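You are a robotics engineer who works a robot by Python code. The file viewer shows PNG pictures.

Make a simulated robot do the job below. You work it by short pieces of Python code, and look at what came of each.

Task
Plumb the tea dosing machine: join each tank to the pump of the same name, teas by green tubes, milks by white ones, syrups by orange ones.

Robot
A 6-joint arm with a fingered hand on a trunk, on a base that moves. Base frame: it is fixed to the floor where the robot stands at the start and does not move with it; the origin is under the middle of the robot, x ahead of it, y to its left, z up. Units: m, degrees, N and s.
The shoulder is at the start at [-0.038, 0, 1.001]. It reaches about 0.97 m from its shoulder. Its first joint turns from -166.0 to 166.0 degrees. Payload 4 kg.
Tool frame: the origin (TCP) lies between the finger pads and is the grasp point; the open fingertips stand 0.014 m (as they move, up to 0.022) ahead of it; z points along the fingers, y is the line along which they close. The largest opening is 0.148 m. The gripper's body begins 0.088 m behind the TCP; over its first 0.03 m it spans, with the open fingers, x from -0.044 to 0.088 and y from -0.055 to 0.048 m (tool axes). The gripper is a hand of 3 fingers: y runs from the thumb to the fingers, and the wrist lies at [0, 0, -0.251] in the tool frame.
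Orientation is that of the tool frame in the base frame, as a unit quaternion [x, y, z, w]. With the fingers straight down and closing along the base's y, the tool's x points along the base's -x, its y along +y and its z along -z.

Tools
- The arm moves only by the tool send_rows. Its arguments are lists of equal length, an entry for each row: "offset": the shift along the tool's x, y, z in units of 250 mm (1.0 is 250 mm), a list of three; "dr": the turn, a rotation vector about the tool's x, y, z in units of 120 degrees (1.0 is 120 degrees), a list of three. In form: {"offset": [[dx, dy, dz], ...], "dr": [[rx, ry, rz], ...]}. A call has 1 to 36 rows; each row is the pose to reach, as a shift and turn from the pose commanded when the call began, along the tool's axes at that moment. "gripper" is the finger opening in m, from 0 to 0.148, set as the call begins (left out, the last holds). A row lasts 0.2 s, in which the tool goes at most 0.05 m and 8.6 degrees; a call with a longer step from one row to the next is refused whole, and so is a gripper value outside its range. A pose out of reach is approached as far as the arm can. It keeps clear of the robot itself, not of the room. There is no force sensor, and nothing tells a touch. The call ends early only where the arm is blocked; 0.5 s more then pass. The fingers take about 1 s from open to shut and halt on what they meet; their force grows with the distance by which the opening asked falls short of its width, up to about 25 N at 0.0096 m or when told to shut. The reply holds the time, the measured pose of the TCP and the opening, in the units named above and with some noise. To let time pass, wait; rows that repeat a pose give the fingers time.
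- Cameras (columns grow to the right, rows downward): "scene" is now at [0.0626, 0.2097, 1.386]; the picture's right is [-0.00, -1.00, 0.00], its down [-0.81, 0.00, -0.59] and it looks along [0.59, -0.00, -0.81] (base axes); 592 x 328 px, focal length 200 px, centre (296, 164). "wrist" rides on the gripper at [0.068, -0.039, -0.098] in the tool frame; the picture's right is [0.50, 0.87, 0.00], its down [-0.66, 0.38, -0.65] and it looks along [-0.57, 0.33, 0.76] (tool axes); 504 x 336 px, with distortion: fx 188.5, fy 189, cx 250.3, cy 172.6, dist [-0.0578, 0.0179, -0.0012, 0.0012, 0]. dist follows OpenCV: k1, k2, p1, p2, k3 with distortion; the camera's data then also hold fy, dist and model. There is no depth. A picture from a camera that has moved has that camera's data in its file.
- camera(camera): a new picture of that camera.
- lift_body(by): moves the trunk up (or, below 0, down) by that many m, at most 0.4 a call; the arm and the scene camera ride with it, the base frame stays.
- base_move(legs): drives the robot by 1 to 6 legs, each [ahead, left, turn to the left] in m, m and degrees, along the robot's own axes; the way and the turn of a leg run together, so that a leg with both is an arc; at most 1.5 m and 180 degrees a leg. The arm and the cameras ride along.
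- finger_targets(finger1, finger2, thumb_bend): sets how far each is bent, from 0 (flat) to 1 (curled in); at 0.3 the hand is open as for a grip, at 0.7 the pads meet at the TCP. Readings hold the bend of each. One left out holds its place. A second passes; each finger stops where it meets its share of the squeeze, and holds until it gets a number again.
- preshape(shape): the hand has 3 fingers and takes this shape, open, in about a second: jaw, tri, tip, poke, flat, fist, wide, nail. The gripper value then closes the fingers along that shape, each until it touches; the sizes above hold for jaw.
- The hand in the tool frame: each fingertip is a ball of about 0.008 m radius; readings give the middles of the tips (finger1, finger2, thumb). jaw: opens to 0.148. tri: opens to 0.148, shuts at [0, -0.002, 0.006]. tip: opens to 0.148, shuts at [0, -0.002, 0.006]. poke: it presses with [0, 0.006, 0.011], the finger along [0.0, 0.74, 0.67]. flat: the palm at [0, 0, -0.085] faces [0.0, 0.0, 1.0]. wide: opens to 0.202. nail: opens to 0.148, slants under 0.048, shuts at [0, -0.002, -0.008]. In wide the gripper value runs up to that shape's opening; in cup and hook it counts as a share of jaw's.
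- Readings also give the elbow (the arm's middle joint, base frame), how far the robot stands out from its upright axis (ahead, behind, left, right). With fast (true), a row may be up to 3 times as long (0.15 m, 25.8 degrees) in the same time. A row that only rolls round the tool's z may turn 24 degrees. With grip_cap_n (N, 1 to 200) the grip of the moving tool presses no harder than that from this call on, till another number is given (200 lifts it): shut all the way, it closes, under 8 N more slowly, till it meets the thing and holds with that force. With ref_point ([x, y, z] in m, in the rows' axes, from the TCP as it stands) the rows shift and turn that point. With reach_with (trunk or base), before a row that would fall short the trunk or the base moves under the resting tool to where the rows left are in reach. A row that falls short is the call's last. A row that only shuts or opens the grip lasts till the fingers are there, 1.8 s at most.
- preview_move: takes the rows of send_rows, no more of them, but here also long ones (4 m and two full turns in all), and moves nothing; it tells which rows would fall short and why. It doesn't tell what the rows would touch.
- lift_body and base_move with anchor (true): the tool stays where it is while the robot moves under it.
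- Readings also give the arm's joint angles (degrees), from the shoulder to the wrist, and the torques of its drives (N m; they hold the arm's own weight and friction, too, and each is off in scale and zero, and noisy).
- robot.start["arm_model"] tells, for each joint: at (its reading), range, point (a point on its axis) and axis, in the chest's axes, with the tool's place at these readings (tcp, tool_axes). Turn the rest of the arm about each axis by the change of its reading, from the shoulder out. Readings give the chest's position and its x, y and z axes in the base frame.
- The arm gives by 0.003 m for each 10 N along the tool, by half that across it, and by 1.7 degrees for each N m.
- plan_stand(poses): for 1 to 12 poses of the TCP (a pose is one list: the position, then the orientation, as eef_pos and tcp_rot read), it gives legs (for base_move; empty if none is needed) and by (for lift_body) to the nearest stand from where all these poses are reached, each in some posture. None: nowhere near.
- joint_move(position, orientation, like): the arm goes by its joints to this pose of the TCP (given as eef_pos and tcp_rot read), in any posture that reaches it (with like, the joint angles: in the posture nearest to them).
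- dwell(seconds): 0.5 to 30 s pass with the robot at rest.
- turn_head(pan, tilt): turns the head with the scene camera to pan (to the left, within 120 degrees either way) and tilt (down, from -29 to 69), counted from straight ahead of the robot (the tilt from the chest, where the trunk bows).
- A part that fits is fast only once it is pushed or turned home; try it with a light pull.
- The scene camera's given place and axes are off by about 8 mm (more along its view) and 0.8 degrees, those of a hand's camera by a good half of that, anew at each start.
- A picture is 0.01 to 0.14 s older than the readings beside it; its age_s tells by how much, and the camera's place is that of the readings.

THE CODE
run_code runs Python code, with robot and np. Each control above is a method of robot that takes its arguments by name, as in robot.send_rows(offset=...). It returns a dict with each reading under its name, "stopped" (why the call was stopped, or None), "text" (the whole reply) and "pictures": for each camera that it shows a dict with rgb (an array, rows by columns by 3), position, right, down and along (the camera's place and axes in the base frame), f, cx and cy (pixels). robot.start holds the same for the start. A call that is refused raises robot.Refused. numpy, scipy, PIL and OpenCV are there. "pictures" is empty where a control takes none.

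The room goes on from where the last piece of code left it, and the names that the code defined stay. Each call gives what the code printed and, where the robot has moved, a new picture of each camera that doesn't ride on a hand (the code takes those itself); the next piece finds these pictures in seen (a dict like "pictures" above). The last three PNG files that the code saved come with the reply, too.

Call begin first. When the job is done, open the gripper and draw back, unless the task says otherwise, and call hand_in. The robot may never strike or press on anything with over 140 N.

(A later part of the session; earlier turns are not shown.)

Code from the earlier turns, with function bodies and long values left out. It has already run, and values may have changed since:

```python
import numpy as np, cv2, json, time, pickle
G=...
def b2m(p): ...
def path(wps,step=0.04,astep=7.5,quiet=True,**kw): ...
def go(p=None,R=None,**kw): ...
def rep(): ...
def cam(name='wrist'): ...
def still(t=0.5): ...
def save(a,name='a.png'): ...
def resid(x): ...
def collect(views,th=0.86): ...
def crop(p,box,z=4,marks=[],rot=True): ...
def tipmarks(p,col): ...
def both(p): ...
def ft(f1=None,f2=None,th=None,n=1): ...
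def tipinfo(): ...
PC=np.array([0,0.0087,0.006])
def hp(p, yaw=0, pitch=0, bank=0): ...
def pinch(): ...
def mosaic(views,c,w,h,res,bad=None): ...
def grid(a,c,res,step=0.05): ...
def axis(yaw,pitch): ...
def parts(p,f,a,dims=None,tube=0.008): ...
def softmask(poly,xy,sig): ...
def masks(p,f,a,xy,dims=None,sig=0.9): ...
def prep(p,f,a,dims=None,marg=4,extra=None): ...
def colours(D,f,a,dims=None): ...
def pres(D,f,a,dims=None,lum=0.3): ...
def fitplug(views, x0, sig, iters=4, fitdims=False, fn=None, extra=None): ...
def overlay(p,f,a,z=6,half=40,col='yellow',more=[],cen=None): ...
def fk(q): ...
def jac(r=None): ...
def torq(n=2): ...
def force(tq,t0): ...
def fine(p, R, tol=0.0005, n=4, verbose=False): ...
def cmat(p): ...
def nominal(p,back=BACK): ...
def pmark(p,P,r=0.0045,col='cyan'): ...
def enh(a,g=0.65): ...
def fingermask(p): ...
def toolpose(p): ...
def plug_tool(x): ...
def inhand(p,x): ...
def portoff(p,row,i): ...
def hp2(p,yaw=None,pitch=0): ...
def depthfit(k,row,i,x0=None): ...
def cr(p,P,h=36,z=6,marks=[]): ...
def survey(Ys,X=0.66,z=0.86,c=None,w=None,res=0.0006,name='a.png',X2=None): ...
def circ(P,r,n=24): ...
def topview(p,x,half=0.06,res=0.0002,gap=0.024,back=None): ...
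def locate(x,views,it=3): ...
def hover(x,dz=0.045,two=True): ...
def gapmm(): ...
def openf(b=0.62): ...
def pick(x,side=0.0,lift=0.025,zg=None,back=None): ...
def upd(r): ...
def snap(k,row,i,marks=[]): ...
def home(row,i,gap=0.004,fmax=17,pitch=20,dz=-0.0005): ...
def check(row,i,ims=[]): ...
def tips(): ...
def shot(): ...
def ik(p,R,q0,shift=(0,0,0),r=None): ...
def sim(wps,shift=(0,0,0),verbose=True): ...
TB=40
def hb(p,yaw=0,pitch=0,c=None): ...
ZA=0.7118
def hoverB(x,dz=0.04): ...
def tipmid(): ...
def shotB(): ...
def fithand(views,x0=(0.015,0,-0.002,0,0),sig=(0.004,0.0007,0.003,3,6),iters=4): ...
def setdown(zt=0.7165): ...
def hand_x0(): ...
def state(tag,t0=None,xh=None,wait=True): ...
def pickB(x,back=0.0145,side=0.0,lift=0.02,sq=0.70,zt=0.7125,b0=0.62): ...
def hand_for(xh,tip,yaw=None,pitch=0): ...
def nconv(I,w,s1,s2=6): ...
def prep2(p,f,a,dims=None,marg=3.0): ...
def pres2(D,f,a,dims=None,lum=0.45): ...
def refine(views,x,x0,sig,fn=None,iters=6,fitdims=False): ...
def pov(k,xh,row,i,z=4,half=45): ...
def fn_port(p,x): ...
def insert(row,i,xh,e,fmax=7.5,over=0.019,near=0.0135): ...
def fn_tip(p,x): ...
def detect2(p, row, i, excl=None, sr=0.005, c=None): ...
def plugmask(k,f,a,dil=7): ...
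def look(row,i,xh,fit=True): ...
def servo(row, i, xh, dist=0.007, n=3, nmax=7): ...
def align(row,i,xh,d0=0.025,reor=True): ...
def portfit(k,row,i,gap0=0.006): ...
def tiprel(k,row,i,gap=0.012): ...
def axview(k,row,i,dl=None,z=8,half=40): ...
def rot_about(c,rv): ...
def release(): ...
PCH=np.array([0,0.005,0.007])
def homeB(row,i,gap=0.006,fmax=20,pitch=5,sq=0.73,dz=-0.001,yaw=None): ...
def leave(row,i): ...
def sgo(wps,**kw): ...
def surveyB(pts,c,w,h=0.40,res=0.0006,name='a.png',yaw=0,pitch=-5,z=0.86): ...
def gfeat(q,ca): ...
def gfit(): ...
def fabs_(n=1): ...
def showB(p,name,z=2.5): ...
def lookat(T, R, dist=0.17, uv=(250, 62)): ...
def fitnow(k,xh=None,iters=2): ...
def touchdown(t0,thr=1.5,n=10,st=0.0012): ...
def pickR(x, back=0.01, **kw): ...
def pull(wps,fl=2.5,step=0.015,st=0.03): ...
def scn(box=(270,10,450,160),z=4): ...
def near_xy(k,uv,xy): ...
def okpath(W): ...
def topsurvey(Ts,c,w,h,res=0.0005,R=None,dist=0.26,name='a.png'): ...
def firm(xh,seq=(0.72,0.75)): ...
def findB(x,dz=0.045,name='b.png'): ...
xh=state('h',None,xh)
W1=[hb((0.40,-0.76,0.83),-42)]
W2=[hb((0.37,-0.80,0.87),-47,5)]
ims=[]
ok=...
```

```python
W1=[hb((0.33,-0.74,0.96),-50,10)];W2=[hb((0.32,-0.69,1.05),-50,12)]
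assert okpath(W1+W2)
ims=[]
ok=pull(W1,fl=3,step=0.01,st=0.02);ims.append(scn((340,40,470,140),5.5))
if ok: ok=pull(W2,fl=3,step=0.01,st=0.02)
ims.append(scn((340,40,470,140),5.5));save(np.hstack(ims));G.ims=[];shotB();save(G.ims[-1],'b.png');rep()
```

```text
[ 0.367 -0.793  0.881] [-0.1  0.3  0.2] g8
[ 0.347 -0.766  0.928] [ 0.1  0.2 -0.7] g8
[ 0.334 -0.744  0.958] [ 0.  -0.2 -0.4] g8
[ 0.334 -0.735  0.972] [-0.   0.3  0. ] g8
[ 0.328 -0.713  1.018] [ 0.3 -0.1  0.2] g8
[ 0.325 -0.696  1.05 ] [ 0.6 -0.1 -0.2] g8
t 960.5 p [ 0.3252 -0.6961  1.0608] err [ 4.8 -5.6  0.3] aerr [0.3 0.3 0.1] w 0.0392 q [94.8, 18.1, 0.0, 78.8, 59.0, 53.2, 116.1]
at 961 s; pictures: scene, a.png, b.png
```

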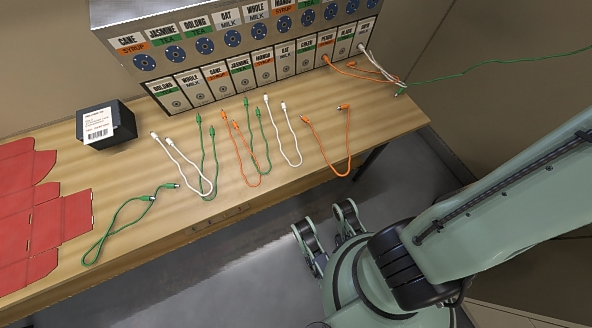

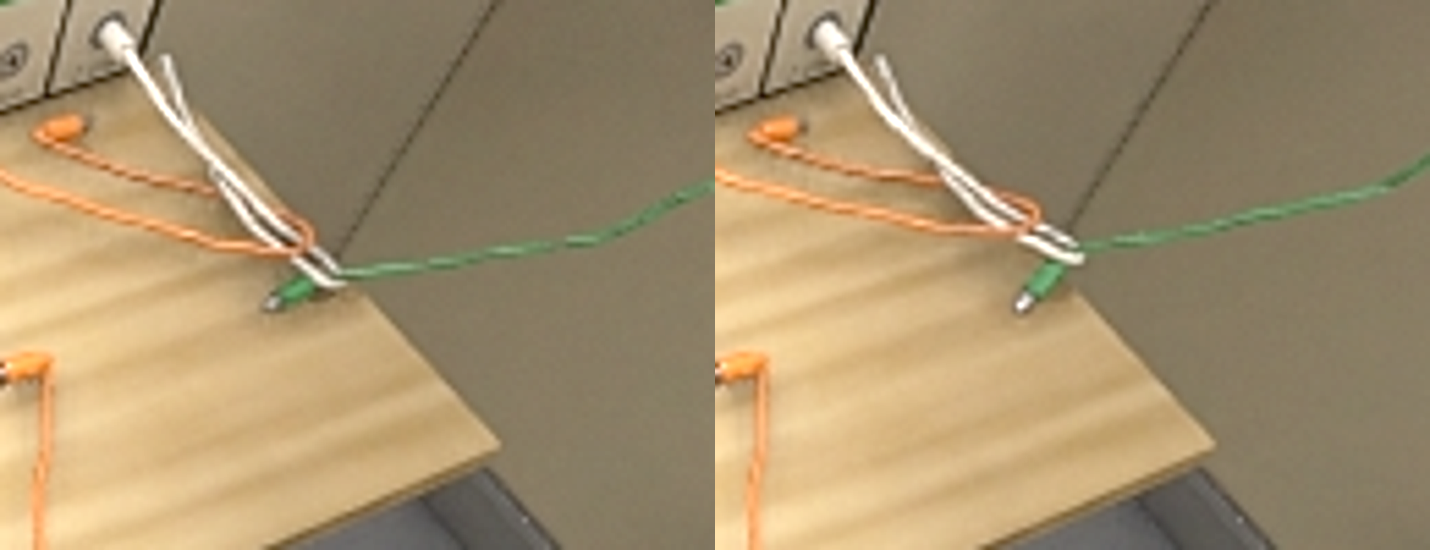

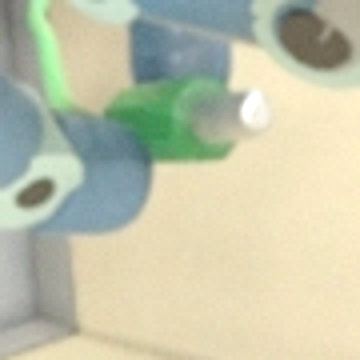

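```python
W1=[hb((0.38,-0.58,1.17),-40,15),hb((0.45,-0.44,1.225),-10,12)];W2=[hb((0.48,-0.33,1.245),10,8)]
assert okpath(W1+W2)
ims=[]
ok=pull(W1,fl=3,step=0.012,st=0.025);ims.append(scn((330,20,460,140),5.5))
if ok: ok=pull(W2,fl=3,step=0.01,st=0.02)
ims.append(scn((330,20,460,140),5.5));save(np.hstack(ims));G.ims=[];shotB();save(G.ims[-1],'b.png');rep()
```

```text
[ 0.332 -0.679  1.066] [ 0.1  0.2 -0.3] g8
[ 0.359 -0.632  1.117] [ 0.4 -0.2 -0.4] g8
[ 0.384 -0.584  1.168] [-0.1  0.3 -0.4] g9
[ 0.414 -0.523  1.194] [-0.3  0.   0.6] g9
[ 0.443 -0.465  1.215] [ 0.5  0.2 -0.7] g9
[ 0.453 -0.445  1.225] [-0.1  0.1  0.4] g9
[ 0.458 -0.426  1.228] [ 0.9 -0.1 -0.4] g9
[ 0.473 -0.372  1.24 ] [-0.1 -0.1  0.5] g9
[ 0.482 -0.334  1.246] [-0.8  0.1  0.9] g9
t 978.4 p [ 0.4834 -0.334   1.2565] err [ 2.1 -4.2  1. ] aerr [0.3 0.1 0.2] w 0.0393 q [88.5, -0.7, 0.0, 63.3, 67.0, 108.3, 109.5]
at 979 s; pictures: scene, a.png, b.png
```

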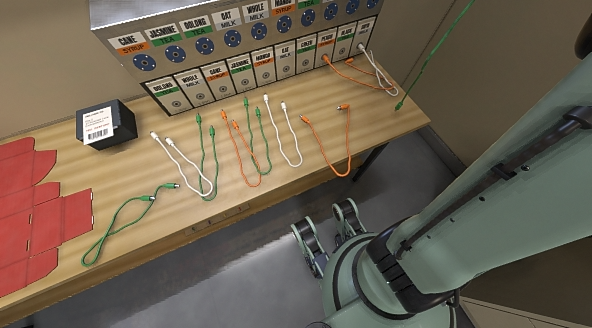

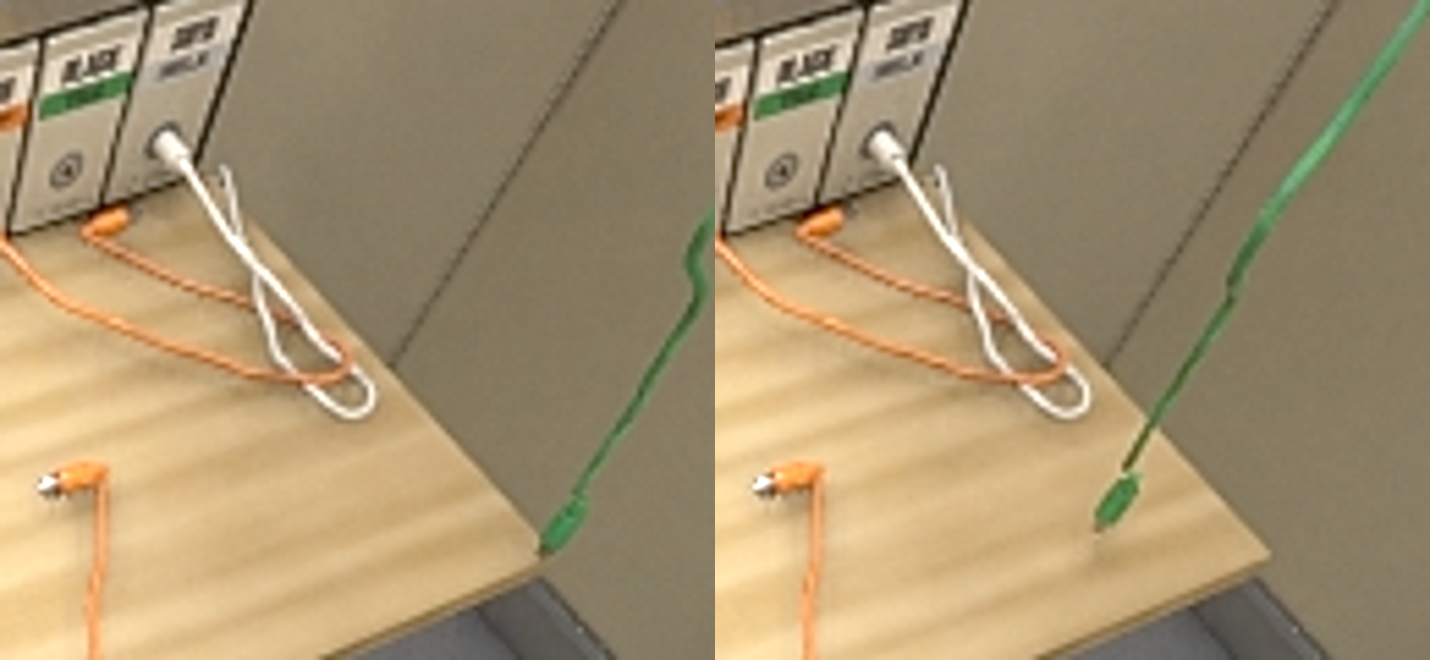

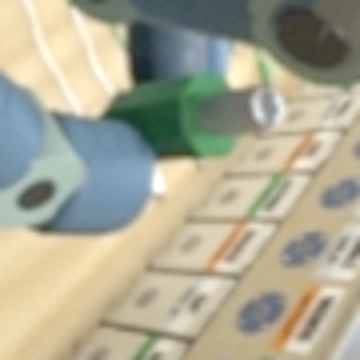

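```python
for yw,pt in [(20,-5),(30,-10)]:
    W1=[hb((0.50,-0.29,1.215),yw,pt+10),hb((0.52,-0.30,1.16),yw,pt+5),hb((0.56,-0.33,1.04),yw,pt),hb((0.63,-0.29,0.90),15,-5),hb((0.70,-0.20,0.80),10,-5),hb((0.725,-0.15,0.76),10,0)]
    o=okpath(W1)
    if o: break
assert o
path(W1,step=0.014);still(1);print(gapmm());save(scn((270,20,470,190),5));showB(cam(),'b.png',2)
```

```text
8.610770000144246
at 993 s; pictures: scene, a.png, b.png
```

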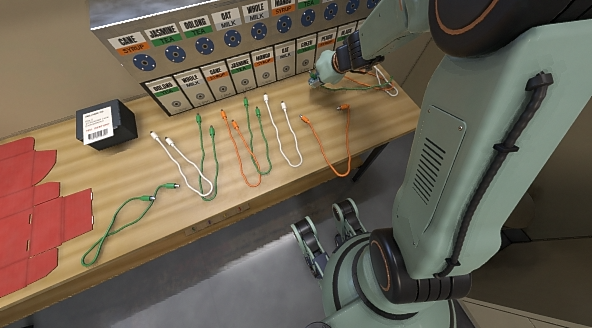

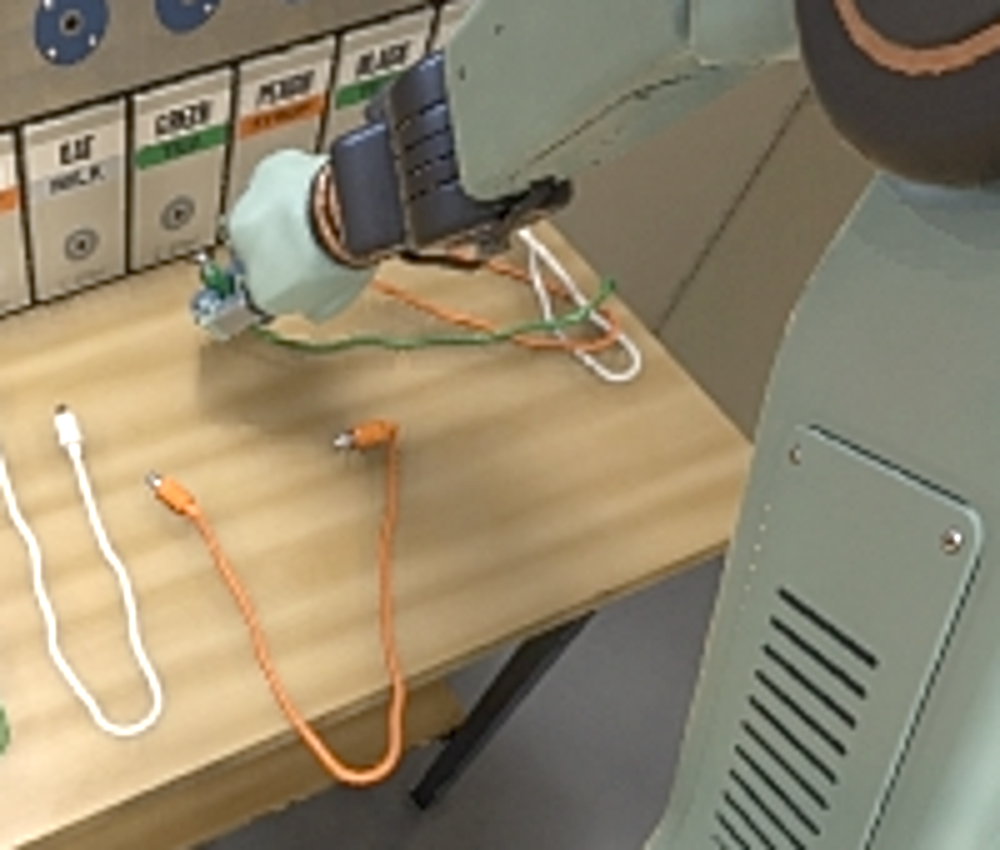

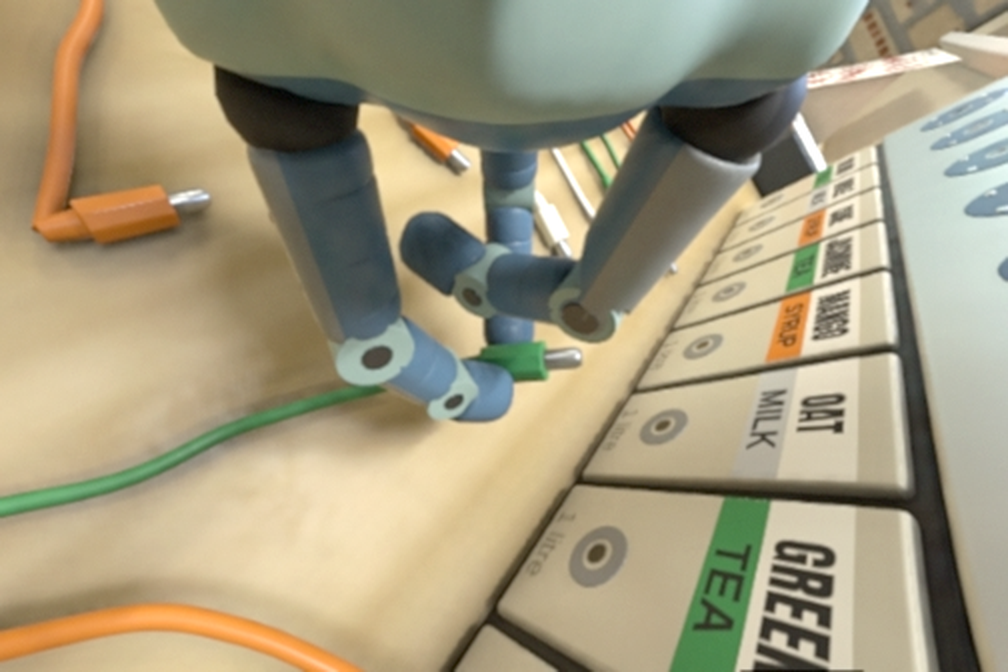

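```python
W1=[hb((0.68,-0.2,0.90),15,-5),hb((0.62,-0.25,1.05),20,-5)];W2=[hb((0.58,-0.25,1.17),20,0)];W3=[hb((0.56,-0.24,1.26),20,5)]
assert okpath(W1+W2+W3)
ims=[]
for W in (W1,W2,W3):
    ok=pull(W,fl=3,step=0.012,st=0.04);still(1.5);ims.append(scn((320,0,460,150),3.5))
    if not ok: break
save(np.hstack(ims))
```

```text
[ 0.714 -0.164  0.795] [ 0.9 -0.4 -1.1] g9
[ 0.681 -0.202  0.9  ] [ 0.2 -0.2 -0.4] g9
[ 0.646 -0.233  0.989] [ 1.   0.1 -0.1] g9
[ 0.622 -0.252  1.05 ] [-0.4  0.3  0.6] g9
[ 0.611 -0.253  1.08 ] [ 0.7  0.4 -0.5] g9
[ 0.583 -0.255  1.169] [-0.2  0.1  0.2] g10
[ 0.583 -0.255  1.169] [-0.2  0.1  0.2] g10
[ 0.574 -0.251  1.201] [0.2 0.4 0.2] g10
[ 0.562 -0.244  1.26 ] [ 0.2  0.7 -0.1] g10
at 1019 s; pictures: scene, a.png
```

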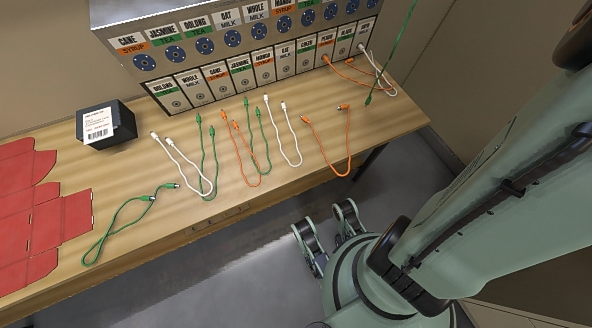

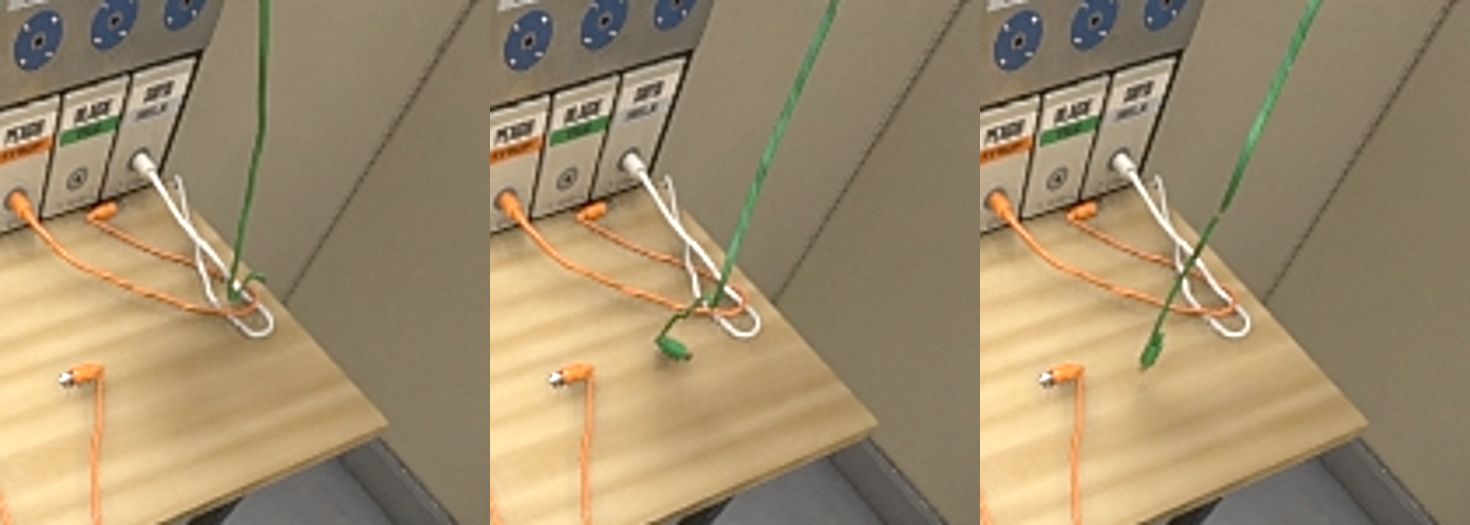

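```python
import inspect
import ast
src={}
files=['lib.py']+[f'lib{i}.py' for i in range(2,30)]
import os
for f in files:
    if os.path.exists(f):
        t=open(f).read()
        try:
            tr=ast.parse(t)
        except Exception as e:
            print(f,e); continue
        for n in tr.body:
            if isinstance(n,(ast.FunctionDef,ast.ClassDef)):
                src[n.name]=(f,ast.get_source_segment(t,n))
print([(k,v[0]) for k,v in src.items()])
print(sum(len(v[1]) for v in src.values()))
```

```text
[('St', 'lib.py'), ('RM', 'lib.py'), ('m2b', 'lib.py'), ('b2m', 'lib.py'), ('upd', 'lib6.py'), ('meas', 'lib.py'), ('sync', 'lib.py'), ('ori', 'lib.py'), ('mkrows', 'lib.py'), ('rel', 'lib.py'), ('path', 'lib.py'), ('go', 'lib.py'), ('grip', 'lib.py'), ('prev', 'lib.py'), ('rep', 'lib.py'), ('cam', 'lib.py'), ('cmat', 'lib2.py'), ('campose', 'lib2.py'), ('projc', 'lib2.py'), ('proj', 'lib2.py'), ('ray', 'lib2.py'), ('rect', 'lib2.py'), ('rface', 'lib2.py'), ('rtab', 'lib2.py'), ('save', 'lib2.py'), ('axis', 'lib3.py'), ('parts', 'lib3.py'), ('softmask', 'lib3.py'), ('masks', 'lib3.py'), ('fingermask', 'lib3.py'), ('prep', 'lib3.py'), ('colours', 'lib3.py'), ('pres', 'lib3.py'), ('fitplug', 'lib3.py'), ('overlay', 'lib3.py'), ('circ', 'lib4.py'), ('topview', 'lib4.py'), ('locate', 'lib4.py'), ('hover', 'lib4.py'), ('gapmm', 'lib5.py'), ('openf', 'lib5.py'), ('pick', 'lib5.py'), ('snap', 'lib6.py'), ('align', 'lib13.py'), ('insert', 'lib11.py'), ('release', 'lib14.py'), ('home', 'lib6.py'), ('check', 'lib6.py'), ('ik', 'lib7.py'), ('sim', 'lib7.py'), ('sgo', 'lib7.py'), ('hb', 'lib7.py'), ('hoverB', 'lib8.py'), ('hand_x0', 'lib9.py'), ('fitnow', 'lib16.py'), ('state', 'lib9.py'), ('pickB', 'lib9.py'), ('hand_for', 'lib9.py'), ('look', 'lib12.py'), ('nconv', 'lib10.py'),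 ('prep2', 'lib10.py'), ('pres2', 'lib10.py'), ('refine', 'lib10.py'), ('pov', 'lib11.py'), ('detect2', 'lib12.py'), ('plugmask', 'lib12.py'), ('servo', 'lib13.py'), ('portfit', 'lib13.py'), ('homeB', 'lib14.py'), ('gfeat', 'lib15.py'), ('gfit', 'lib15.py'), ('fabs_', 'lib15.py'), ('touchdown', 'lib16.py'), ('pickR', 'lib16.py'), ('firm', 'lib17.py'), ('findB', 'lib17.py')]
28236
at 1019 s; pictures: none, as the robot has not moved
```

```python
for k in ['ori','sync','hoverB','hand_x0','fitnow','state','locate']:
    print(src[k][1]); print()
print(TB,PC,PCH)
k=cam('scene');save(cv2.resize(k['rgb'],None,fx=2.5,fy=2.5,interpolation=cv2.INTER_CUBIC),'a.png')
kw=cam();showB(kw,'b.png');print(tipinfo(),G.last['joint angles'],G.last['chest position'])
```

```text
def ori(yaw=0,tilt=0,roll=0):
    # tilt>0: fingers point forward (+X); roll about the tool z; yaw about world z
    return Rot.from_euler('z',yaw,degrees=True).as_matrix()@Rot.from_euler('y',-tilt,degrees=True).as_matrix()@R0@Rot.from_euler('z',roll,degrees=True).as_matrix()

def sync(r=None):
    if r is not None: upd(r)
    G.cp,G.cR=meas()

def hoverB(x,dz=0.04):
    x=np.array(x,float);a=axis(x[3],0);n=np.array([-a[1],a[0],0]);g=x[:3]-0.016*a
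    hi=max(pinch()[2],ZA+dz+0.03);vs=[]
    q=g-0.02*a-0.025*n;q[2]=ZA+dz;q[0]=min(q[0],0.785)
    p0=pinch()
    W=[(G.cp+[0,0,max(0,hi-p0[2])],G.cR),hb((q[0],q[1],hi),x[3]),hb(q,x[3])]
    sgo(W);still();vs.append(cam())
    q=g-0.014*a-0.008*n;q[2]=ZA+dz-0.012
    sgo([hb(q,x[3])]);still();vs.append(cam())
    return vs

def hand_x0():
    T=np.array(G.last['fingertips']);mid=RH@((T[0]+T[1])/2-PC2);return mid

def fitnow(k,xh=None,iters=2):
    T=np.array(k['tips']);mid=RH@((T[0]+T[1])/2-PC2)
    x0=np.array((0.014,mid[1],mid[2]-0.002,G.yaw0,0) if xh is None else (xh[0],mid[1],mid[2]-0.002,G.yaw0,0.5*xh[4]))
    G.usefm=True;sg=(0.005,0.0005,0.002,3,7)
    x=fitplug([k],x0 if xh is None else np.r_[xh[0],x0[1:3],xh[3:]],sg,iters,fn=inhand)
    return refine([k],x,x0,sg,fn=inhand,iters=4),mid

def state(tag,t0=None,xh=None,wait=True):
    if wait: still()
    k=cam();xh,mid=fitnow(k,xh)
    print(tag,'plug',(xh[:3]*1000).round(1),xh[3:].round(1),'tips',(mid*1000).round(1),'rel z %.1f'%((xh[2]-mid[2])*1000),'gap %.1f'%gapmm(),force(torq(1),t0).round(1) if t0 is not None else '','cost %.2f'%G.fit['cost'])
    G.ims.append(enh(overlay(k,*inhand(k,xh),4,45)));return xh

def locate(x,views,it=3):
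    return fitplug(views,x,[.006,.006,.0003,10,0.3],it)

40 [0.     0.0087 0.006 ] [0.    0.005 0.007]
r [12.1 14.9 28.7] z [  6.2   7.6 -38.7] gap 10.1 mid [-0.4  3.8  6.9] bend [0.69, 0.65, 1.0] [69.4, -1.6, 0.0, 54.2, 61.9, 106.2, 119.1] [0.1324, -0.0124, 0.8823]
at 1023 s; pictures: a.png, b.png
```

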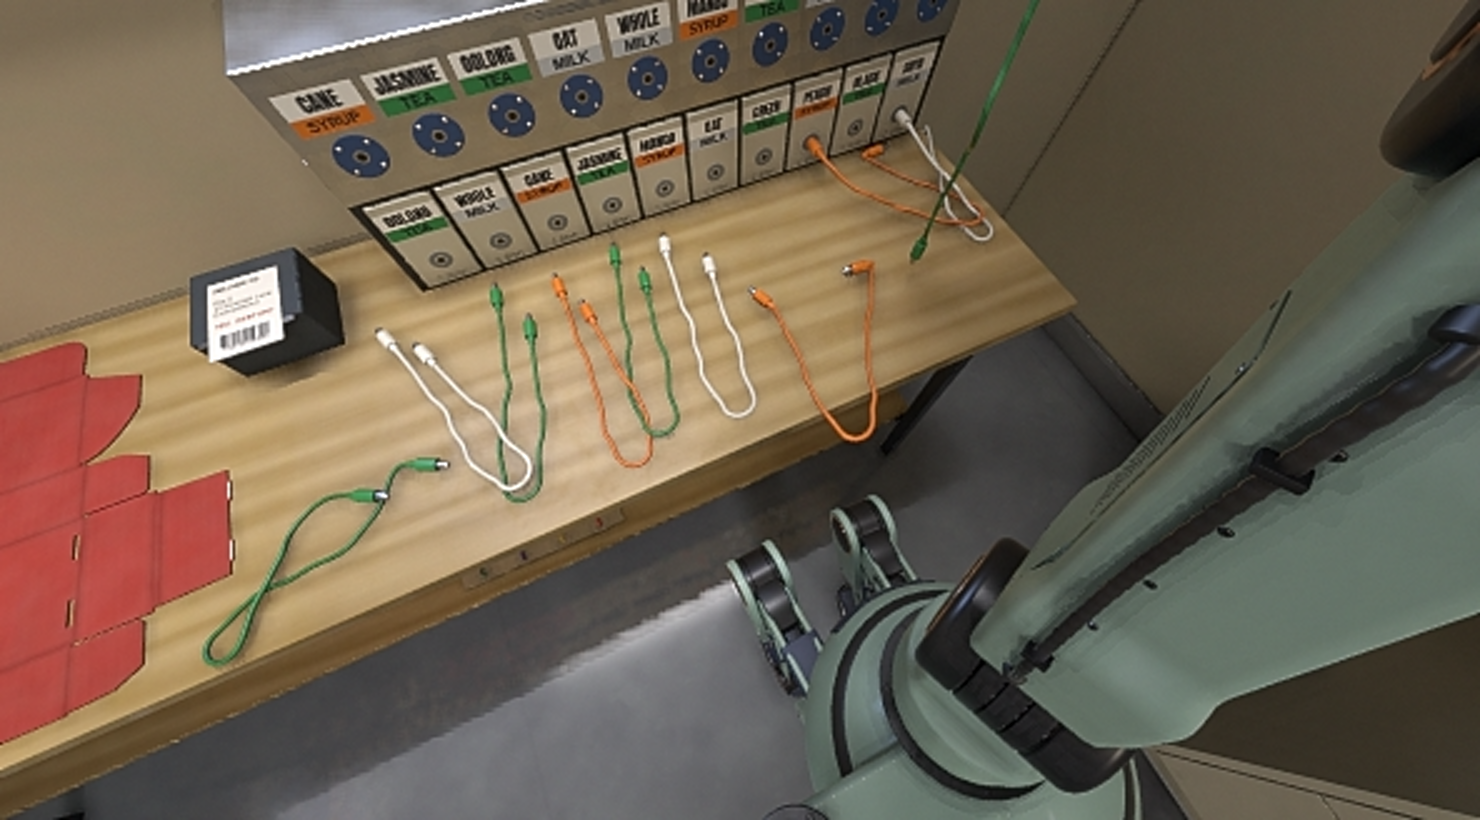

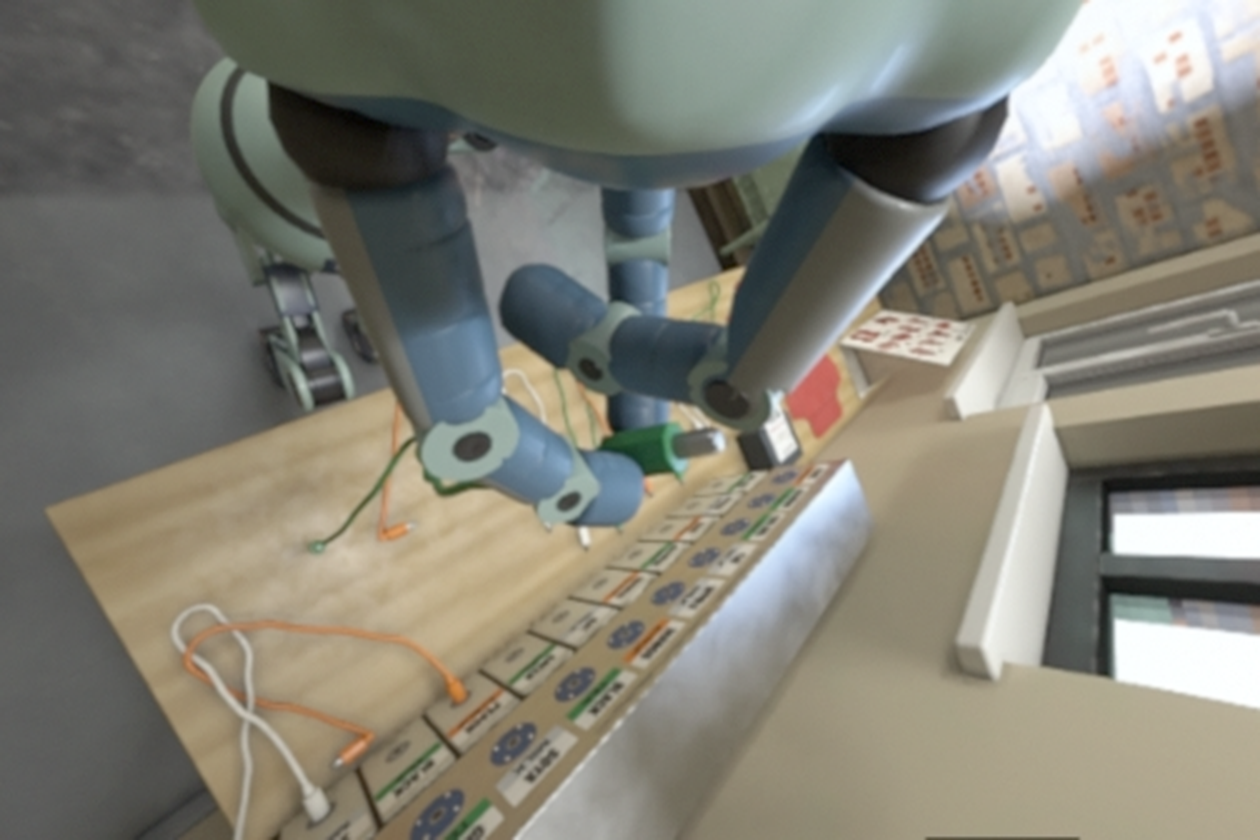

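```python
def strip(ims,name='a.png',ncol=2):
    h=max(i.shape[0] for i in ims);w=max(i.shape[1] for i in ims)
    ims=[np.pad(i,((0,h-i.shape[0]),(0,w-i.shape[1]),(0,0))) for i in ims]
    while len(ims)%ncol: ims.append(np.zeros_like(ims[0]))
    save(np.vstack([np.hstack(ims[i:i+ncol]) for i in range(0,len(ims),ncol)]),name)
W=[hb((0.66,-0.235,1.255),20,5),hb((0.66,-0.235,1.21),20,5),hb((0.61,-0.24,1.12),20,5),hb((0.57,-0.25,1.04),25,0),hb((0.57,-0.25,0.97),25,0)]
print(okpath(W))
ims=[]
for w in W[:4]:
    sgo([w],step=0.02);still(1.0);ims.append(scn())
print(type(ims[0]))
strip(ims)
```

```text
True
<class 'numpy.ndarray'>
at 1037 s; pictures: scene, a.png
```

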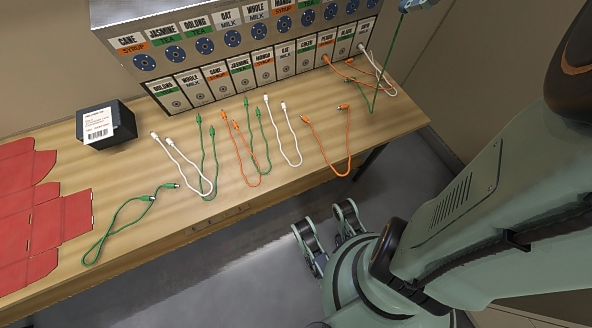

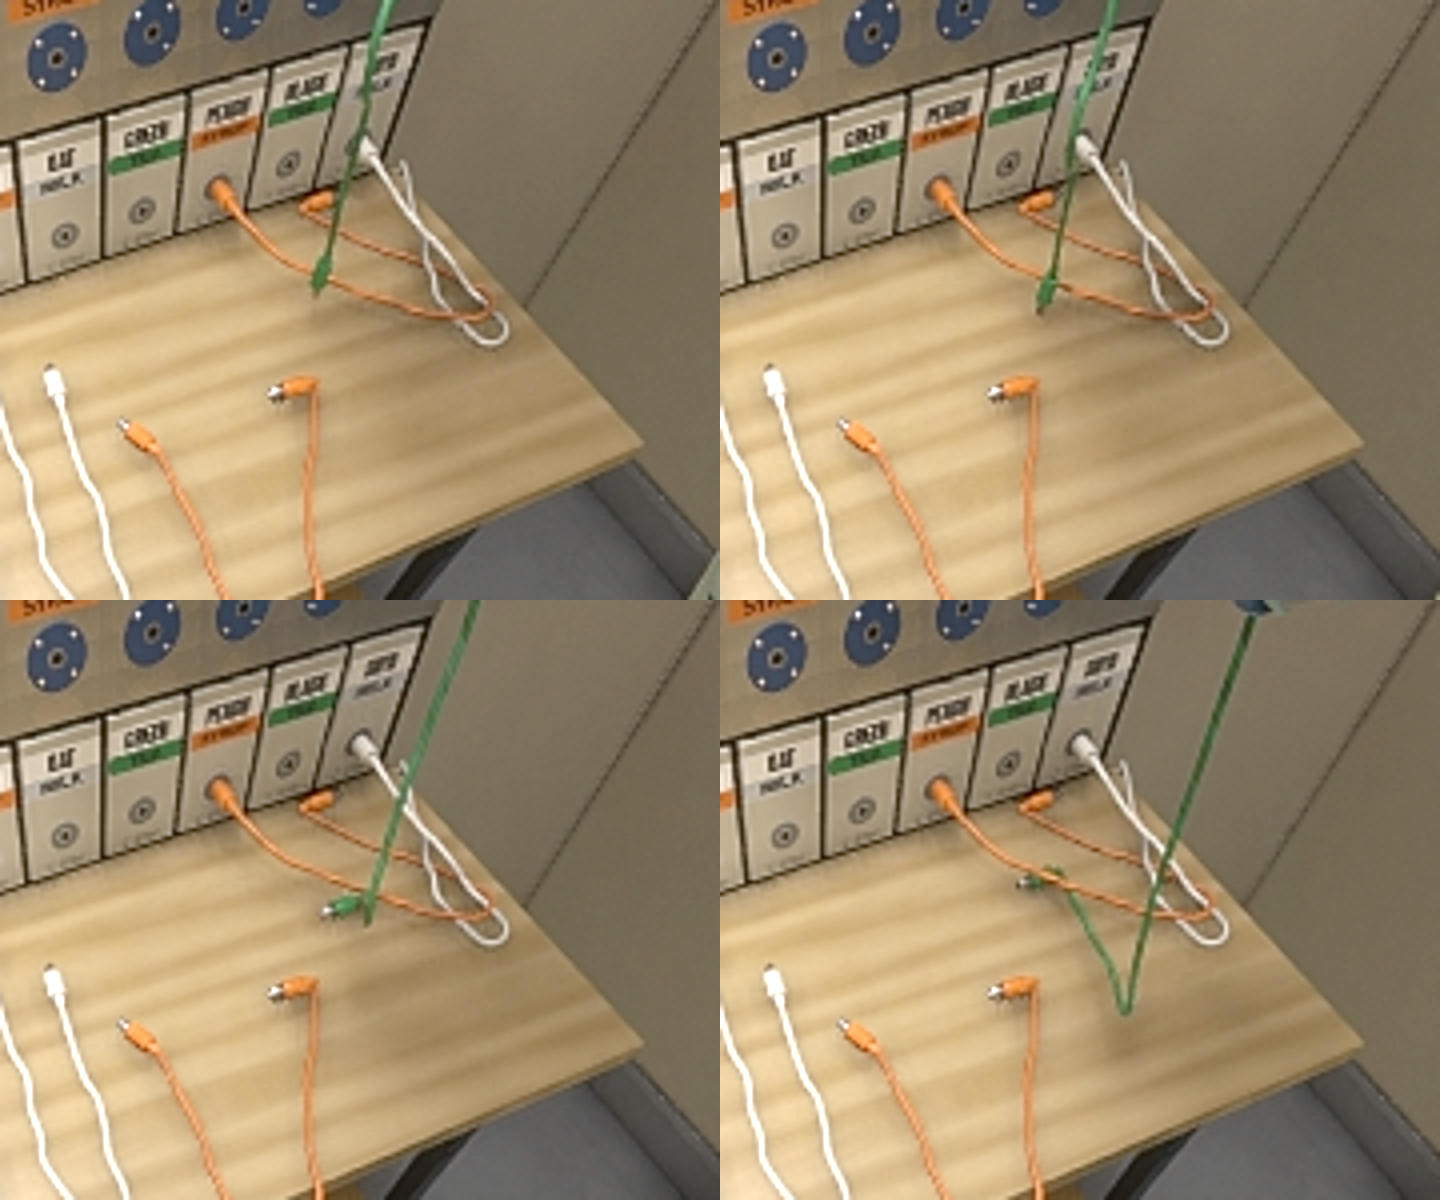

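```python
W=[hb((0.58,-0.17,1.03),30,0),hb((0.62,-0.14,0.94),30,0),hb((0.67,-0.14,0.85),25,0),hb((0.70,-0.14,0.78),20,0)]
print(okpath(W))
ims=[]
for w in W[:4]:
    sgo([w],step=0.02);still(0.5);ims.append(scn((250,20,450,190),3.5))
strip(ims);k=cam();showB(k,'b.png',2);print(tipinfo())
```

```text
would fall short: row 2, 3, 4, 5, 6, 7, 8 (row 2: the arm would meet the robot's body; short by 0.029 m and 2.0 degrees; another posture of the arm re
False
would fall short: row 2 (row 2: the arm would meet the robot's body; short by 0.029 m and 2.0 degrees; the last pose is in reach with the trunk moved by 0.1 m; with reach_with the robot looks for a place from which the rows are in reach)
fingertips at the last pose, as now bent (base frame): [[0.62, -0.017, 1.036], [0.599, -0.003, 1.03], [0.576, -0.045, 1.053]]
Traceback (most recent call last):
  File "code110", line 5, in <module>
    sgo([w],step=0.02);still(0.5);ims.append(scn((250,20,450,190),3.5))
    ~~~^^^^^^^^^^^^^^^
  File "code73", line 8, in sgo
    if not t.startswith('every row'): print(t);raise RuntimeError('preview failed')
                                               ^^^^^^^^^^^^^^^^^^^^^^^^^^^^^^^^^^^^
RuntimeError: preview failed
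at 1037 s; pictures: scene
```

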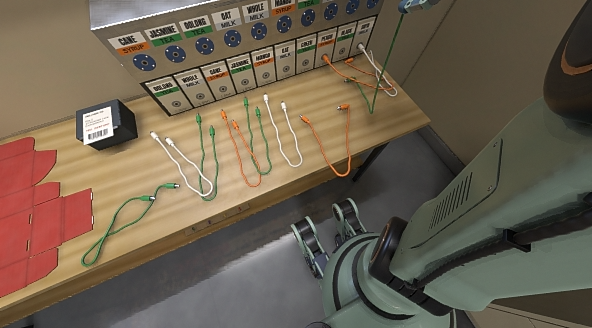

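```python
W=[hb((0.63,-0.19,1.03),30,-5),hb((0.66,-0.16,0.94),30,-5),hb((0.68,-0.15,0.85),25,-5),hb((0.70,-0.15,0.78),20,0)]
ok=okpath(W);print(ok)
if ok:
    ims=[]
    for w in W[:4]:
        sgo([w],step=0.02);still(0.5);ims.append(scn((250,20,450,190),3.5))
    strip(ims);k=cam();showB(k,'b.png',2);print(tipinfo())
```

```text
True
r [12.1 14.9 28.7] z [  6.2   7.6 -38.7] gap 10.1 mid [-0.4  3.8  6.9] bend [0.69, 0.65, 1.0]
at 1045 s; pictures: scene, a.png, b.png
```

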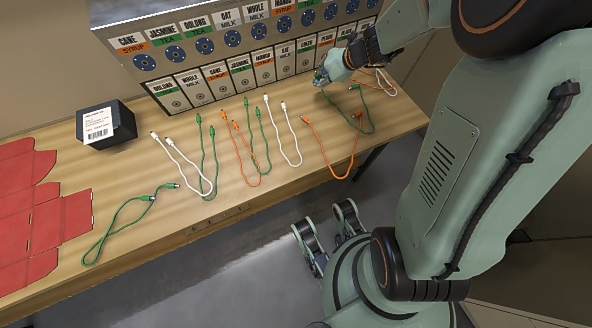

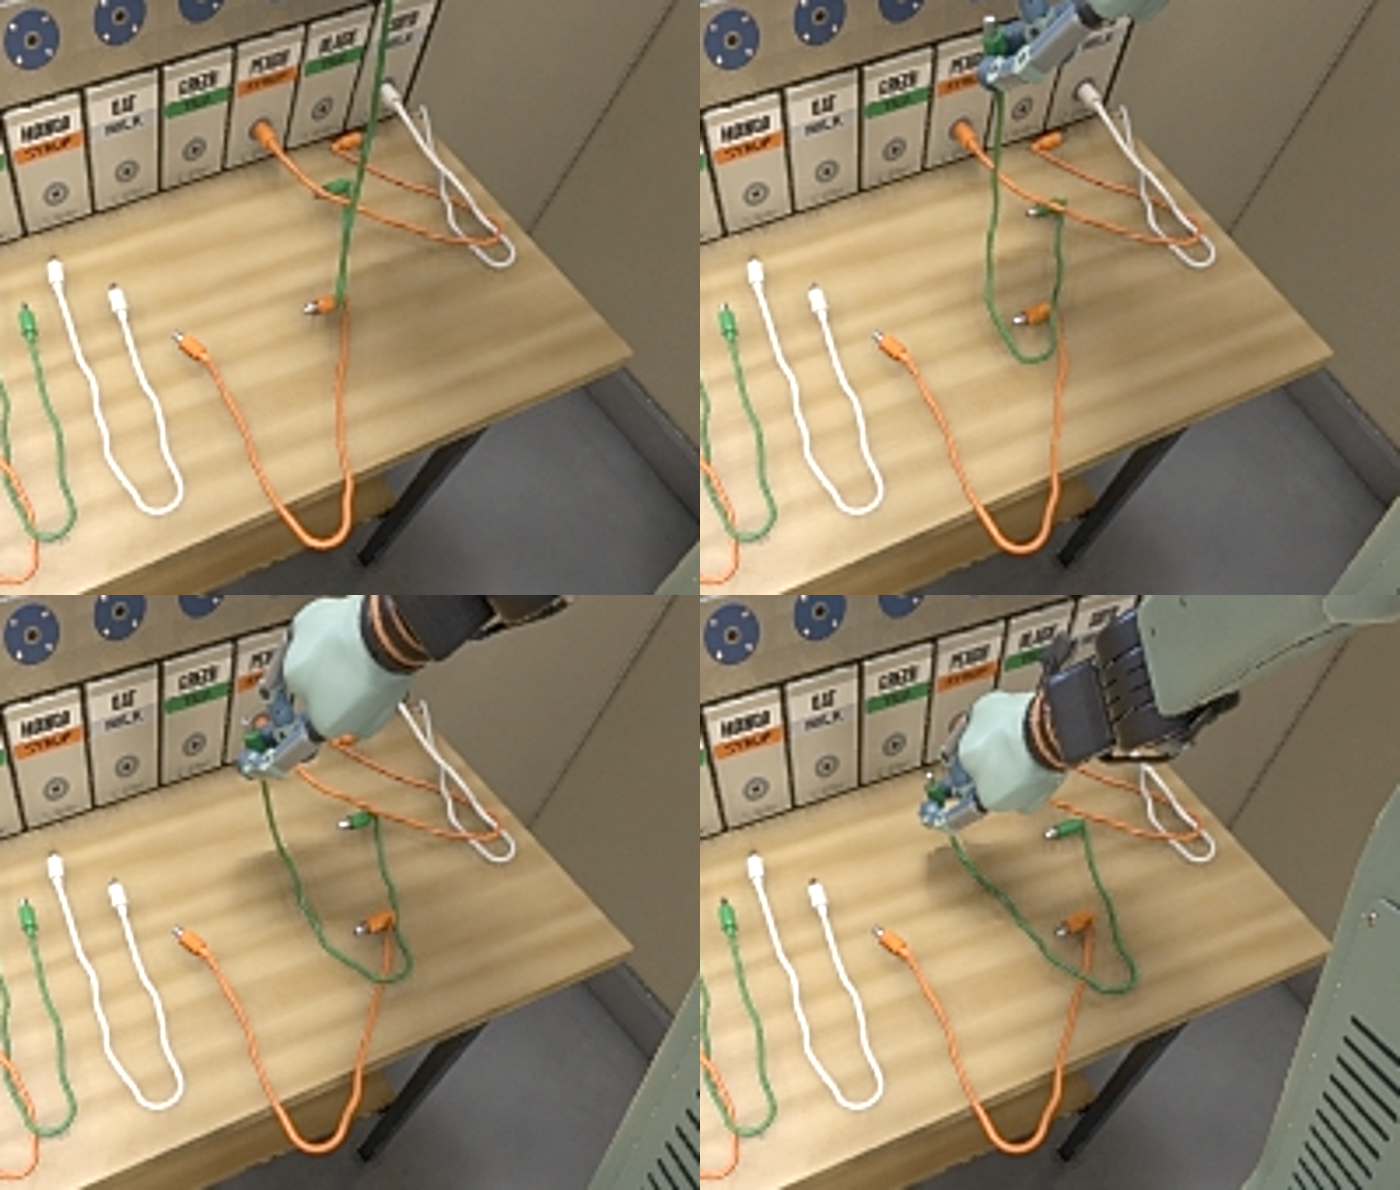

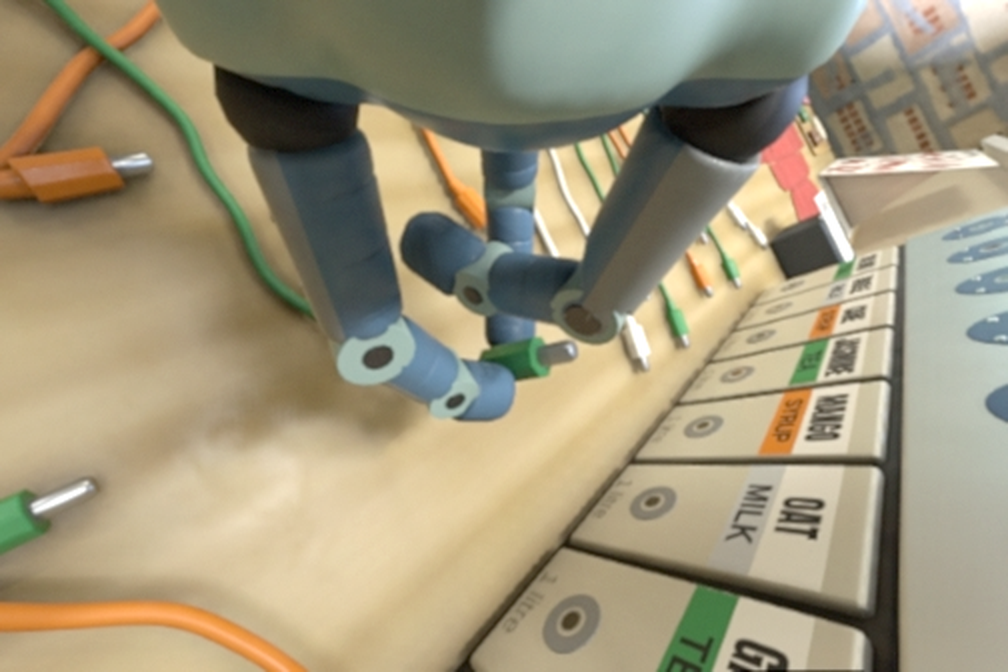

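```python
G.ims=[]
sgo([hb((0.70,-0.15,0.74),20,0)],step=0.015);still()
t0=torq(2);ft(0.71,0.71);print(tipinfo())
g=np.array([0.70,-0.15,0.74]);a=axis(20,0)
for i in range(9):
    g=g+a*0.003-[0,0,0.0026];go(*hb(g,20,0));F=force(torq(1),t0);print(g.round(4),F.round(1),round(gapmm(),1))
    if i in(2,5,8): shotB()
    if F[2]>4: shotB();break
save(np.hstack(G.ims))
```

```text
r [ 6.5 19.4 28.6] z [  4.5  10.  -37.7] gap 9.5 mid [-5.8  4.6  7.2] bend [0.71, 0.63, 1.0]
[ 0.7028 -0.149   0.7374] [-0.6  0.  -0.7] 9.5
[ 0.7056 -0.1479  0.7348] [-0.3 -0.3 -0.1] 9.5
[ 0.7085 -0.1469  0.7322] [ 0.  -0.1 -1. ] 9.5
[ 0.7113 -0.1459  0.7296] [ 0.8  0.2 -0.9] 8.7
[ 0.7141 -0.1449  0.727 ] [ 1.4 -0.1 -2. ] 8.7
[ 0.7169 -0.1438  0.7244] [-1.  -0.3  0.5] 9.6
[ 0.7197 -0.1428  0.7218] [-0.1 -0.  -1.5] 9.6
[ 0.7226 -0.1418  0.7192] [ 1.  -0.4 -1.3] 9.6
[ 0.7254 -0.1408  0.7166] [-0.1 -0.2 -0.9] 9.6
at 1053 s; pictures: scene, a.png
```

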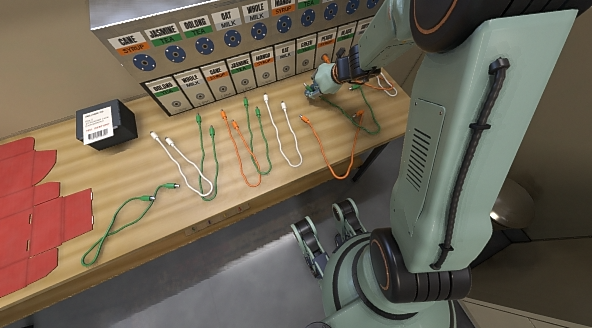

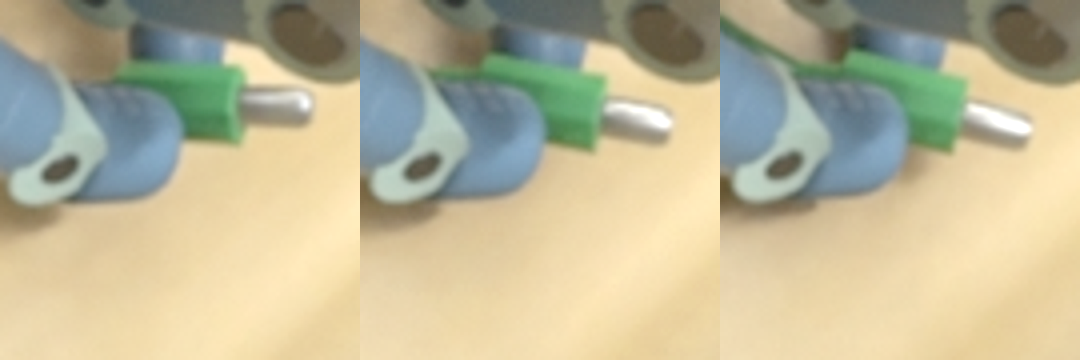

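```python
G.ims=[]
for i in range(3):
    g=g-[0,0,0.0013];go(*hb(g,20,0));F=force(torq(2),t0);print(g.round(4),tipmid().round(4),F.round(1),round(gapmm(),1))
    if F[2]>1.5: break
shotB()
ft(0.67,0.67);ft(0.635,0.635);openf(0.62);shotB();save(np.hstack(G.ims),'a.png')
m=tipmid();go(G.cp+[0,0,0.025],step=0.01)
x=np.array([m[0]+0.013*a[0],m[1]+0.013*a[1],ZA,20,0])
x=findB(x)
```

```text
[ 0.7254 -0.1408  0.7153] [ 0.7257 -0.1341  0.7199] [ 1.8 -0.1 -0.5] 8.9
[ 0.7254 -0.1408  0.714 ] [ 0.7257 -0.1337  0.7196] [ 2.5 -1.3  1.7] 8.9
open? r [16.1 21.8 27.9] z [  4.1   6.4 -37.7] gap 12.0 mid [-5.1 12.1  5.2] bend [0.67, 0.62, 1.0]
plug [ 0.7394 -0.1286  0.7112 26.3085 -0.1853] 1.05
at 1066 s; pictures: scene, a.png, b.png
```

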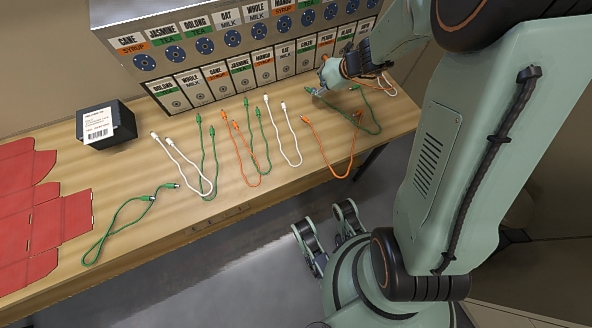

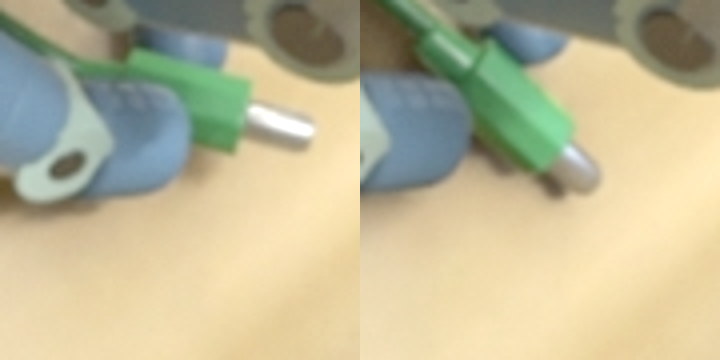

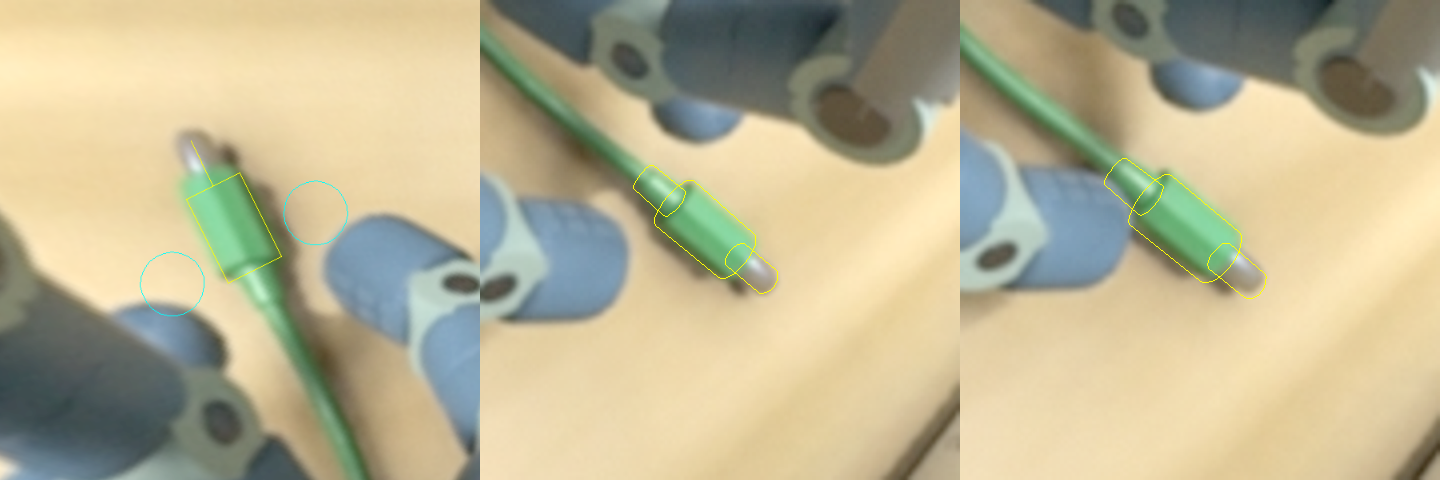

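```python
openf(0.62);print(tipinfo())
xh=pickB(x)
xh=firm(xh)
```

```text
r [22.9 23.9 27.9] z [  6.2   6.7 -37.7] gap 24.3 mid [-0.  11.9  6.4] bend [0.62, 0.62, 1.0]
down 0.7124 [ 0.726  -0.1371  0.7152] [1.7 0.3 2.2]
shut r [14.5 14.3 27.9] z [  7.6   7.8 -37.7] gap 9.9 mid [0.3 6.2 7.7] bend [0.66, 0.66, 1.0] [ 0.5 -0.6  2.2]
up plug [16.3  0.6 -1.1] [ 0.1 -2. ] tips [ 0.7 -0.8  1.6] rel z -2.7 gap 11.8 [ 0.  -0.1 -0.4] cost 0.66
sq 0.72 plug [18.1  0.7  1.8] [ 0.4 -0. ] tips [ 2.1 -0.4  4.6] rel z -2.8 gap 8.6  cost 0.74
sq 0.75 plug [19.1  1.5  2.1] [0.4 1.5] tips [2.  0.7 5.6] rel z -3.6 gap 8.9  cost 0.70
r [12.  13.6 28.2] z [  6.    5.9 -38.6] gap 8.9 mid [-0.7  2.8  6. ] bend [0.68, 0.68, 1.0]
at 1084 s; pictures: scene, a.png
```

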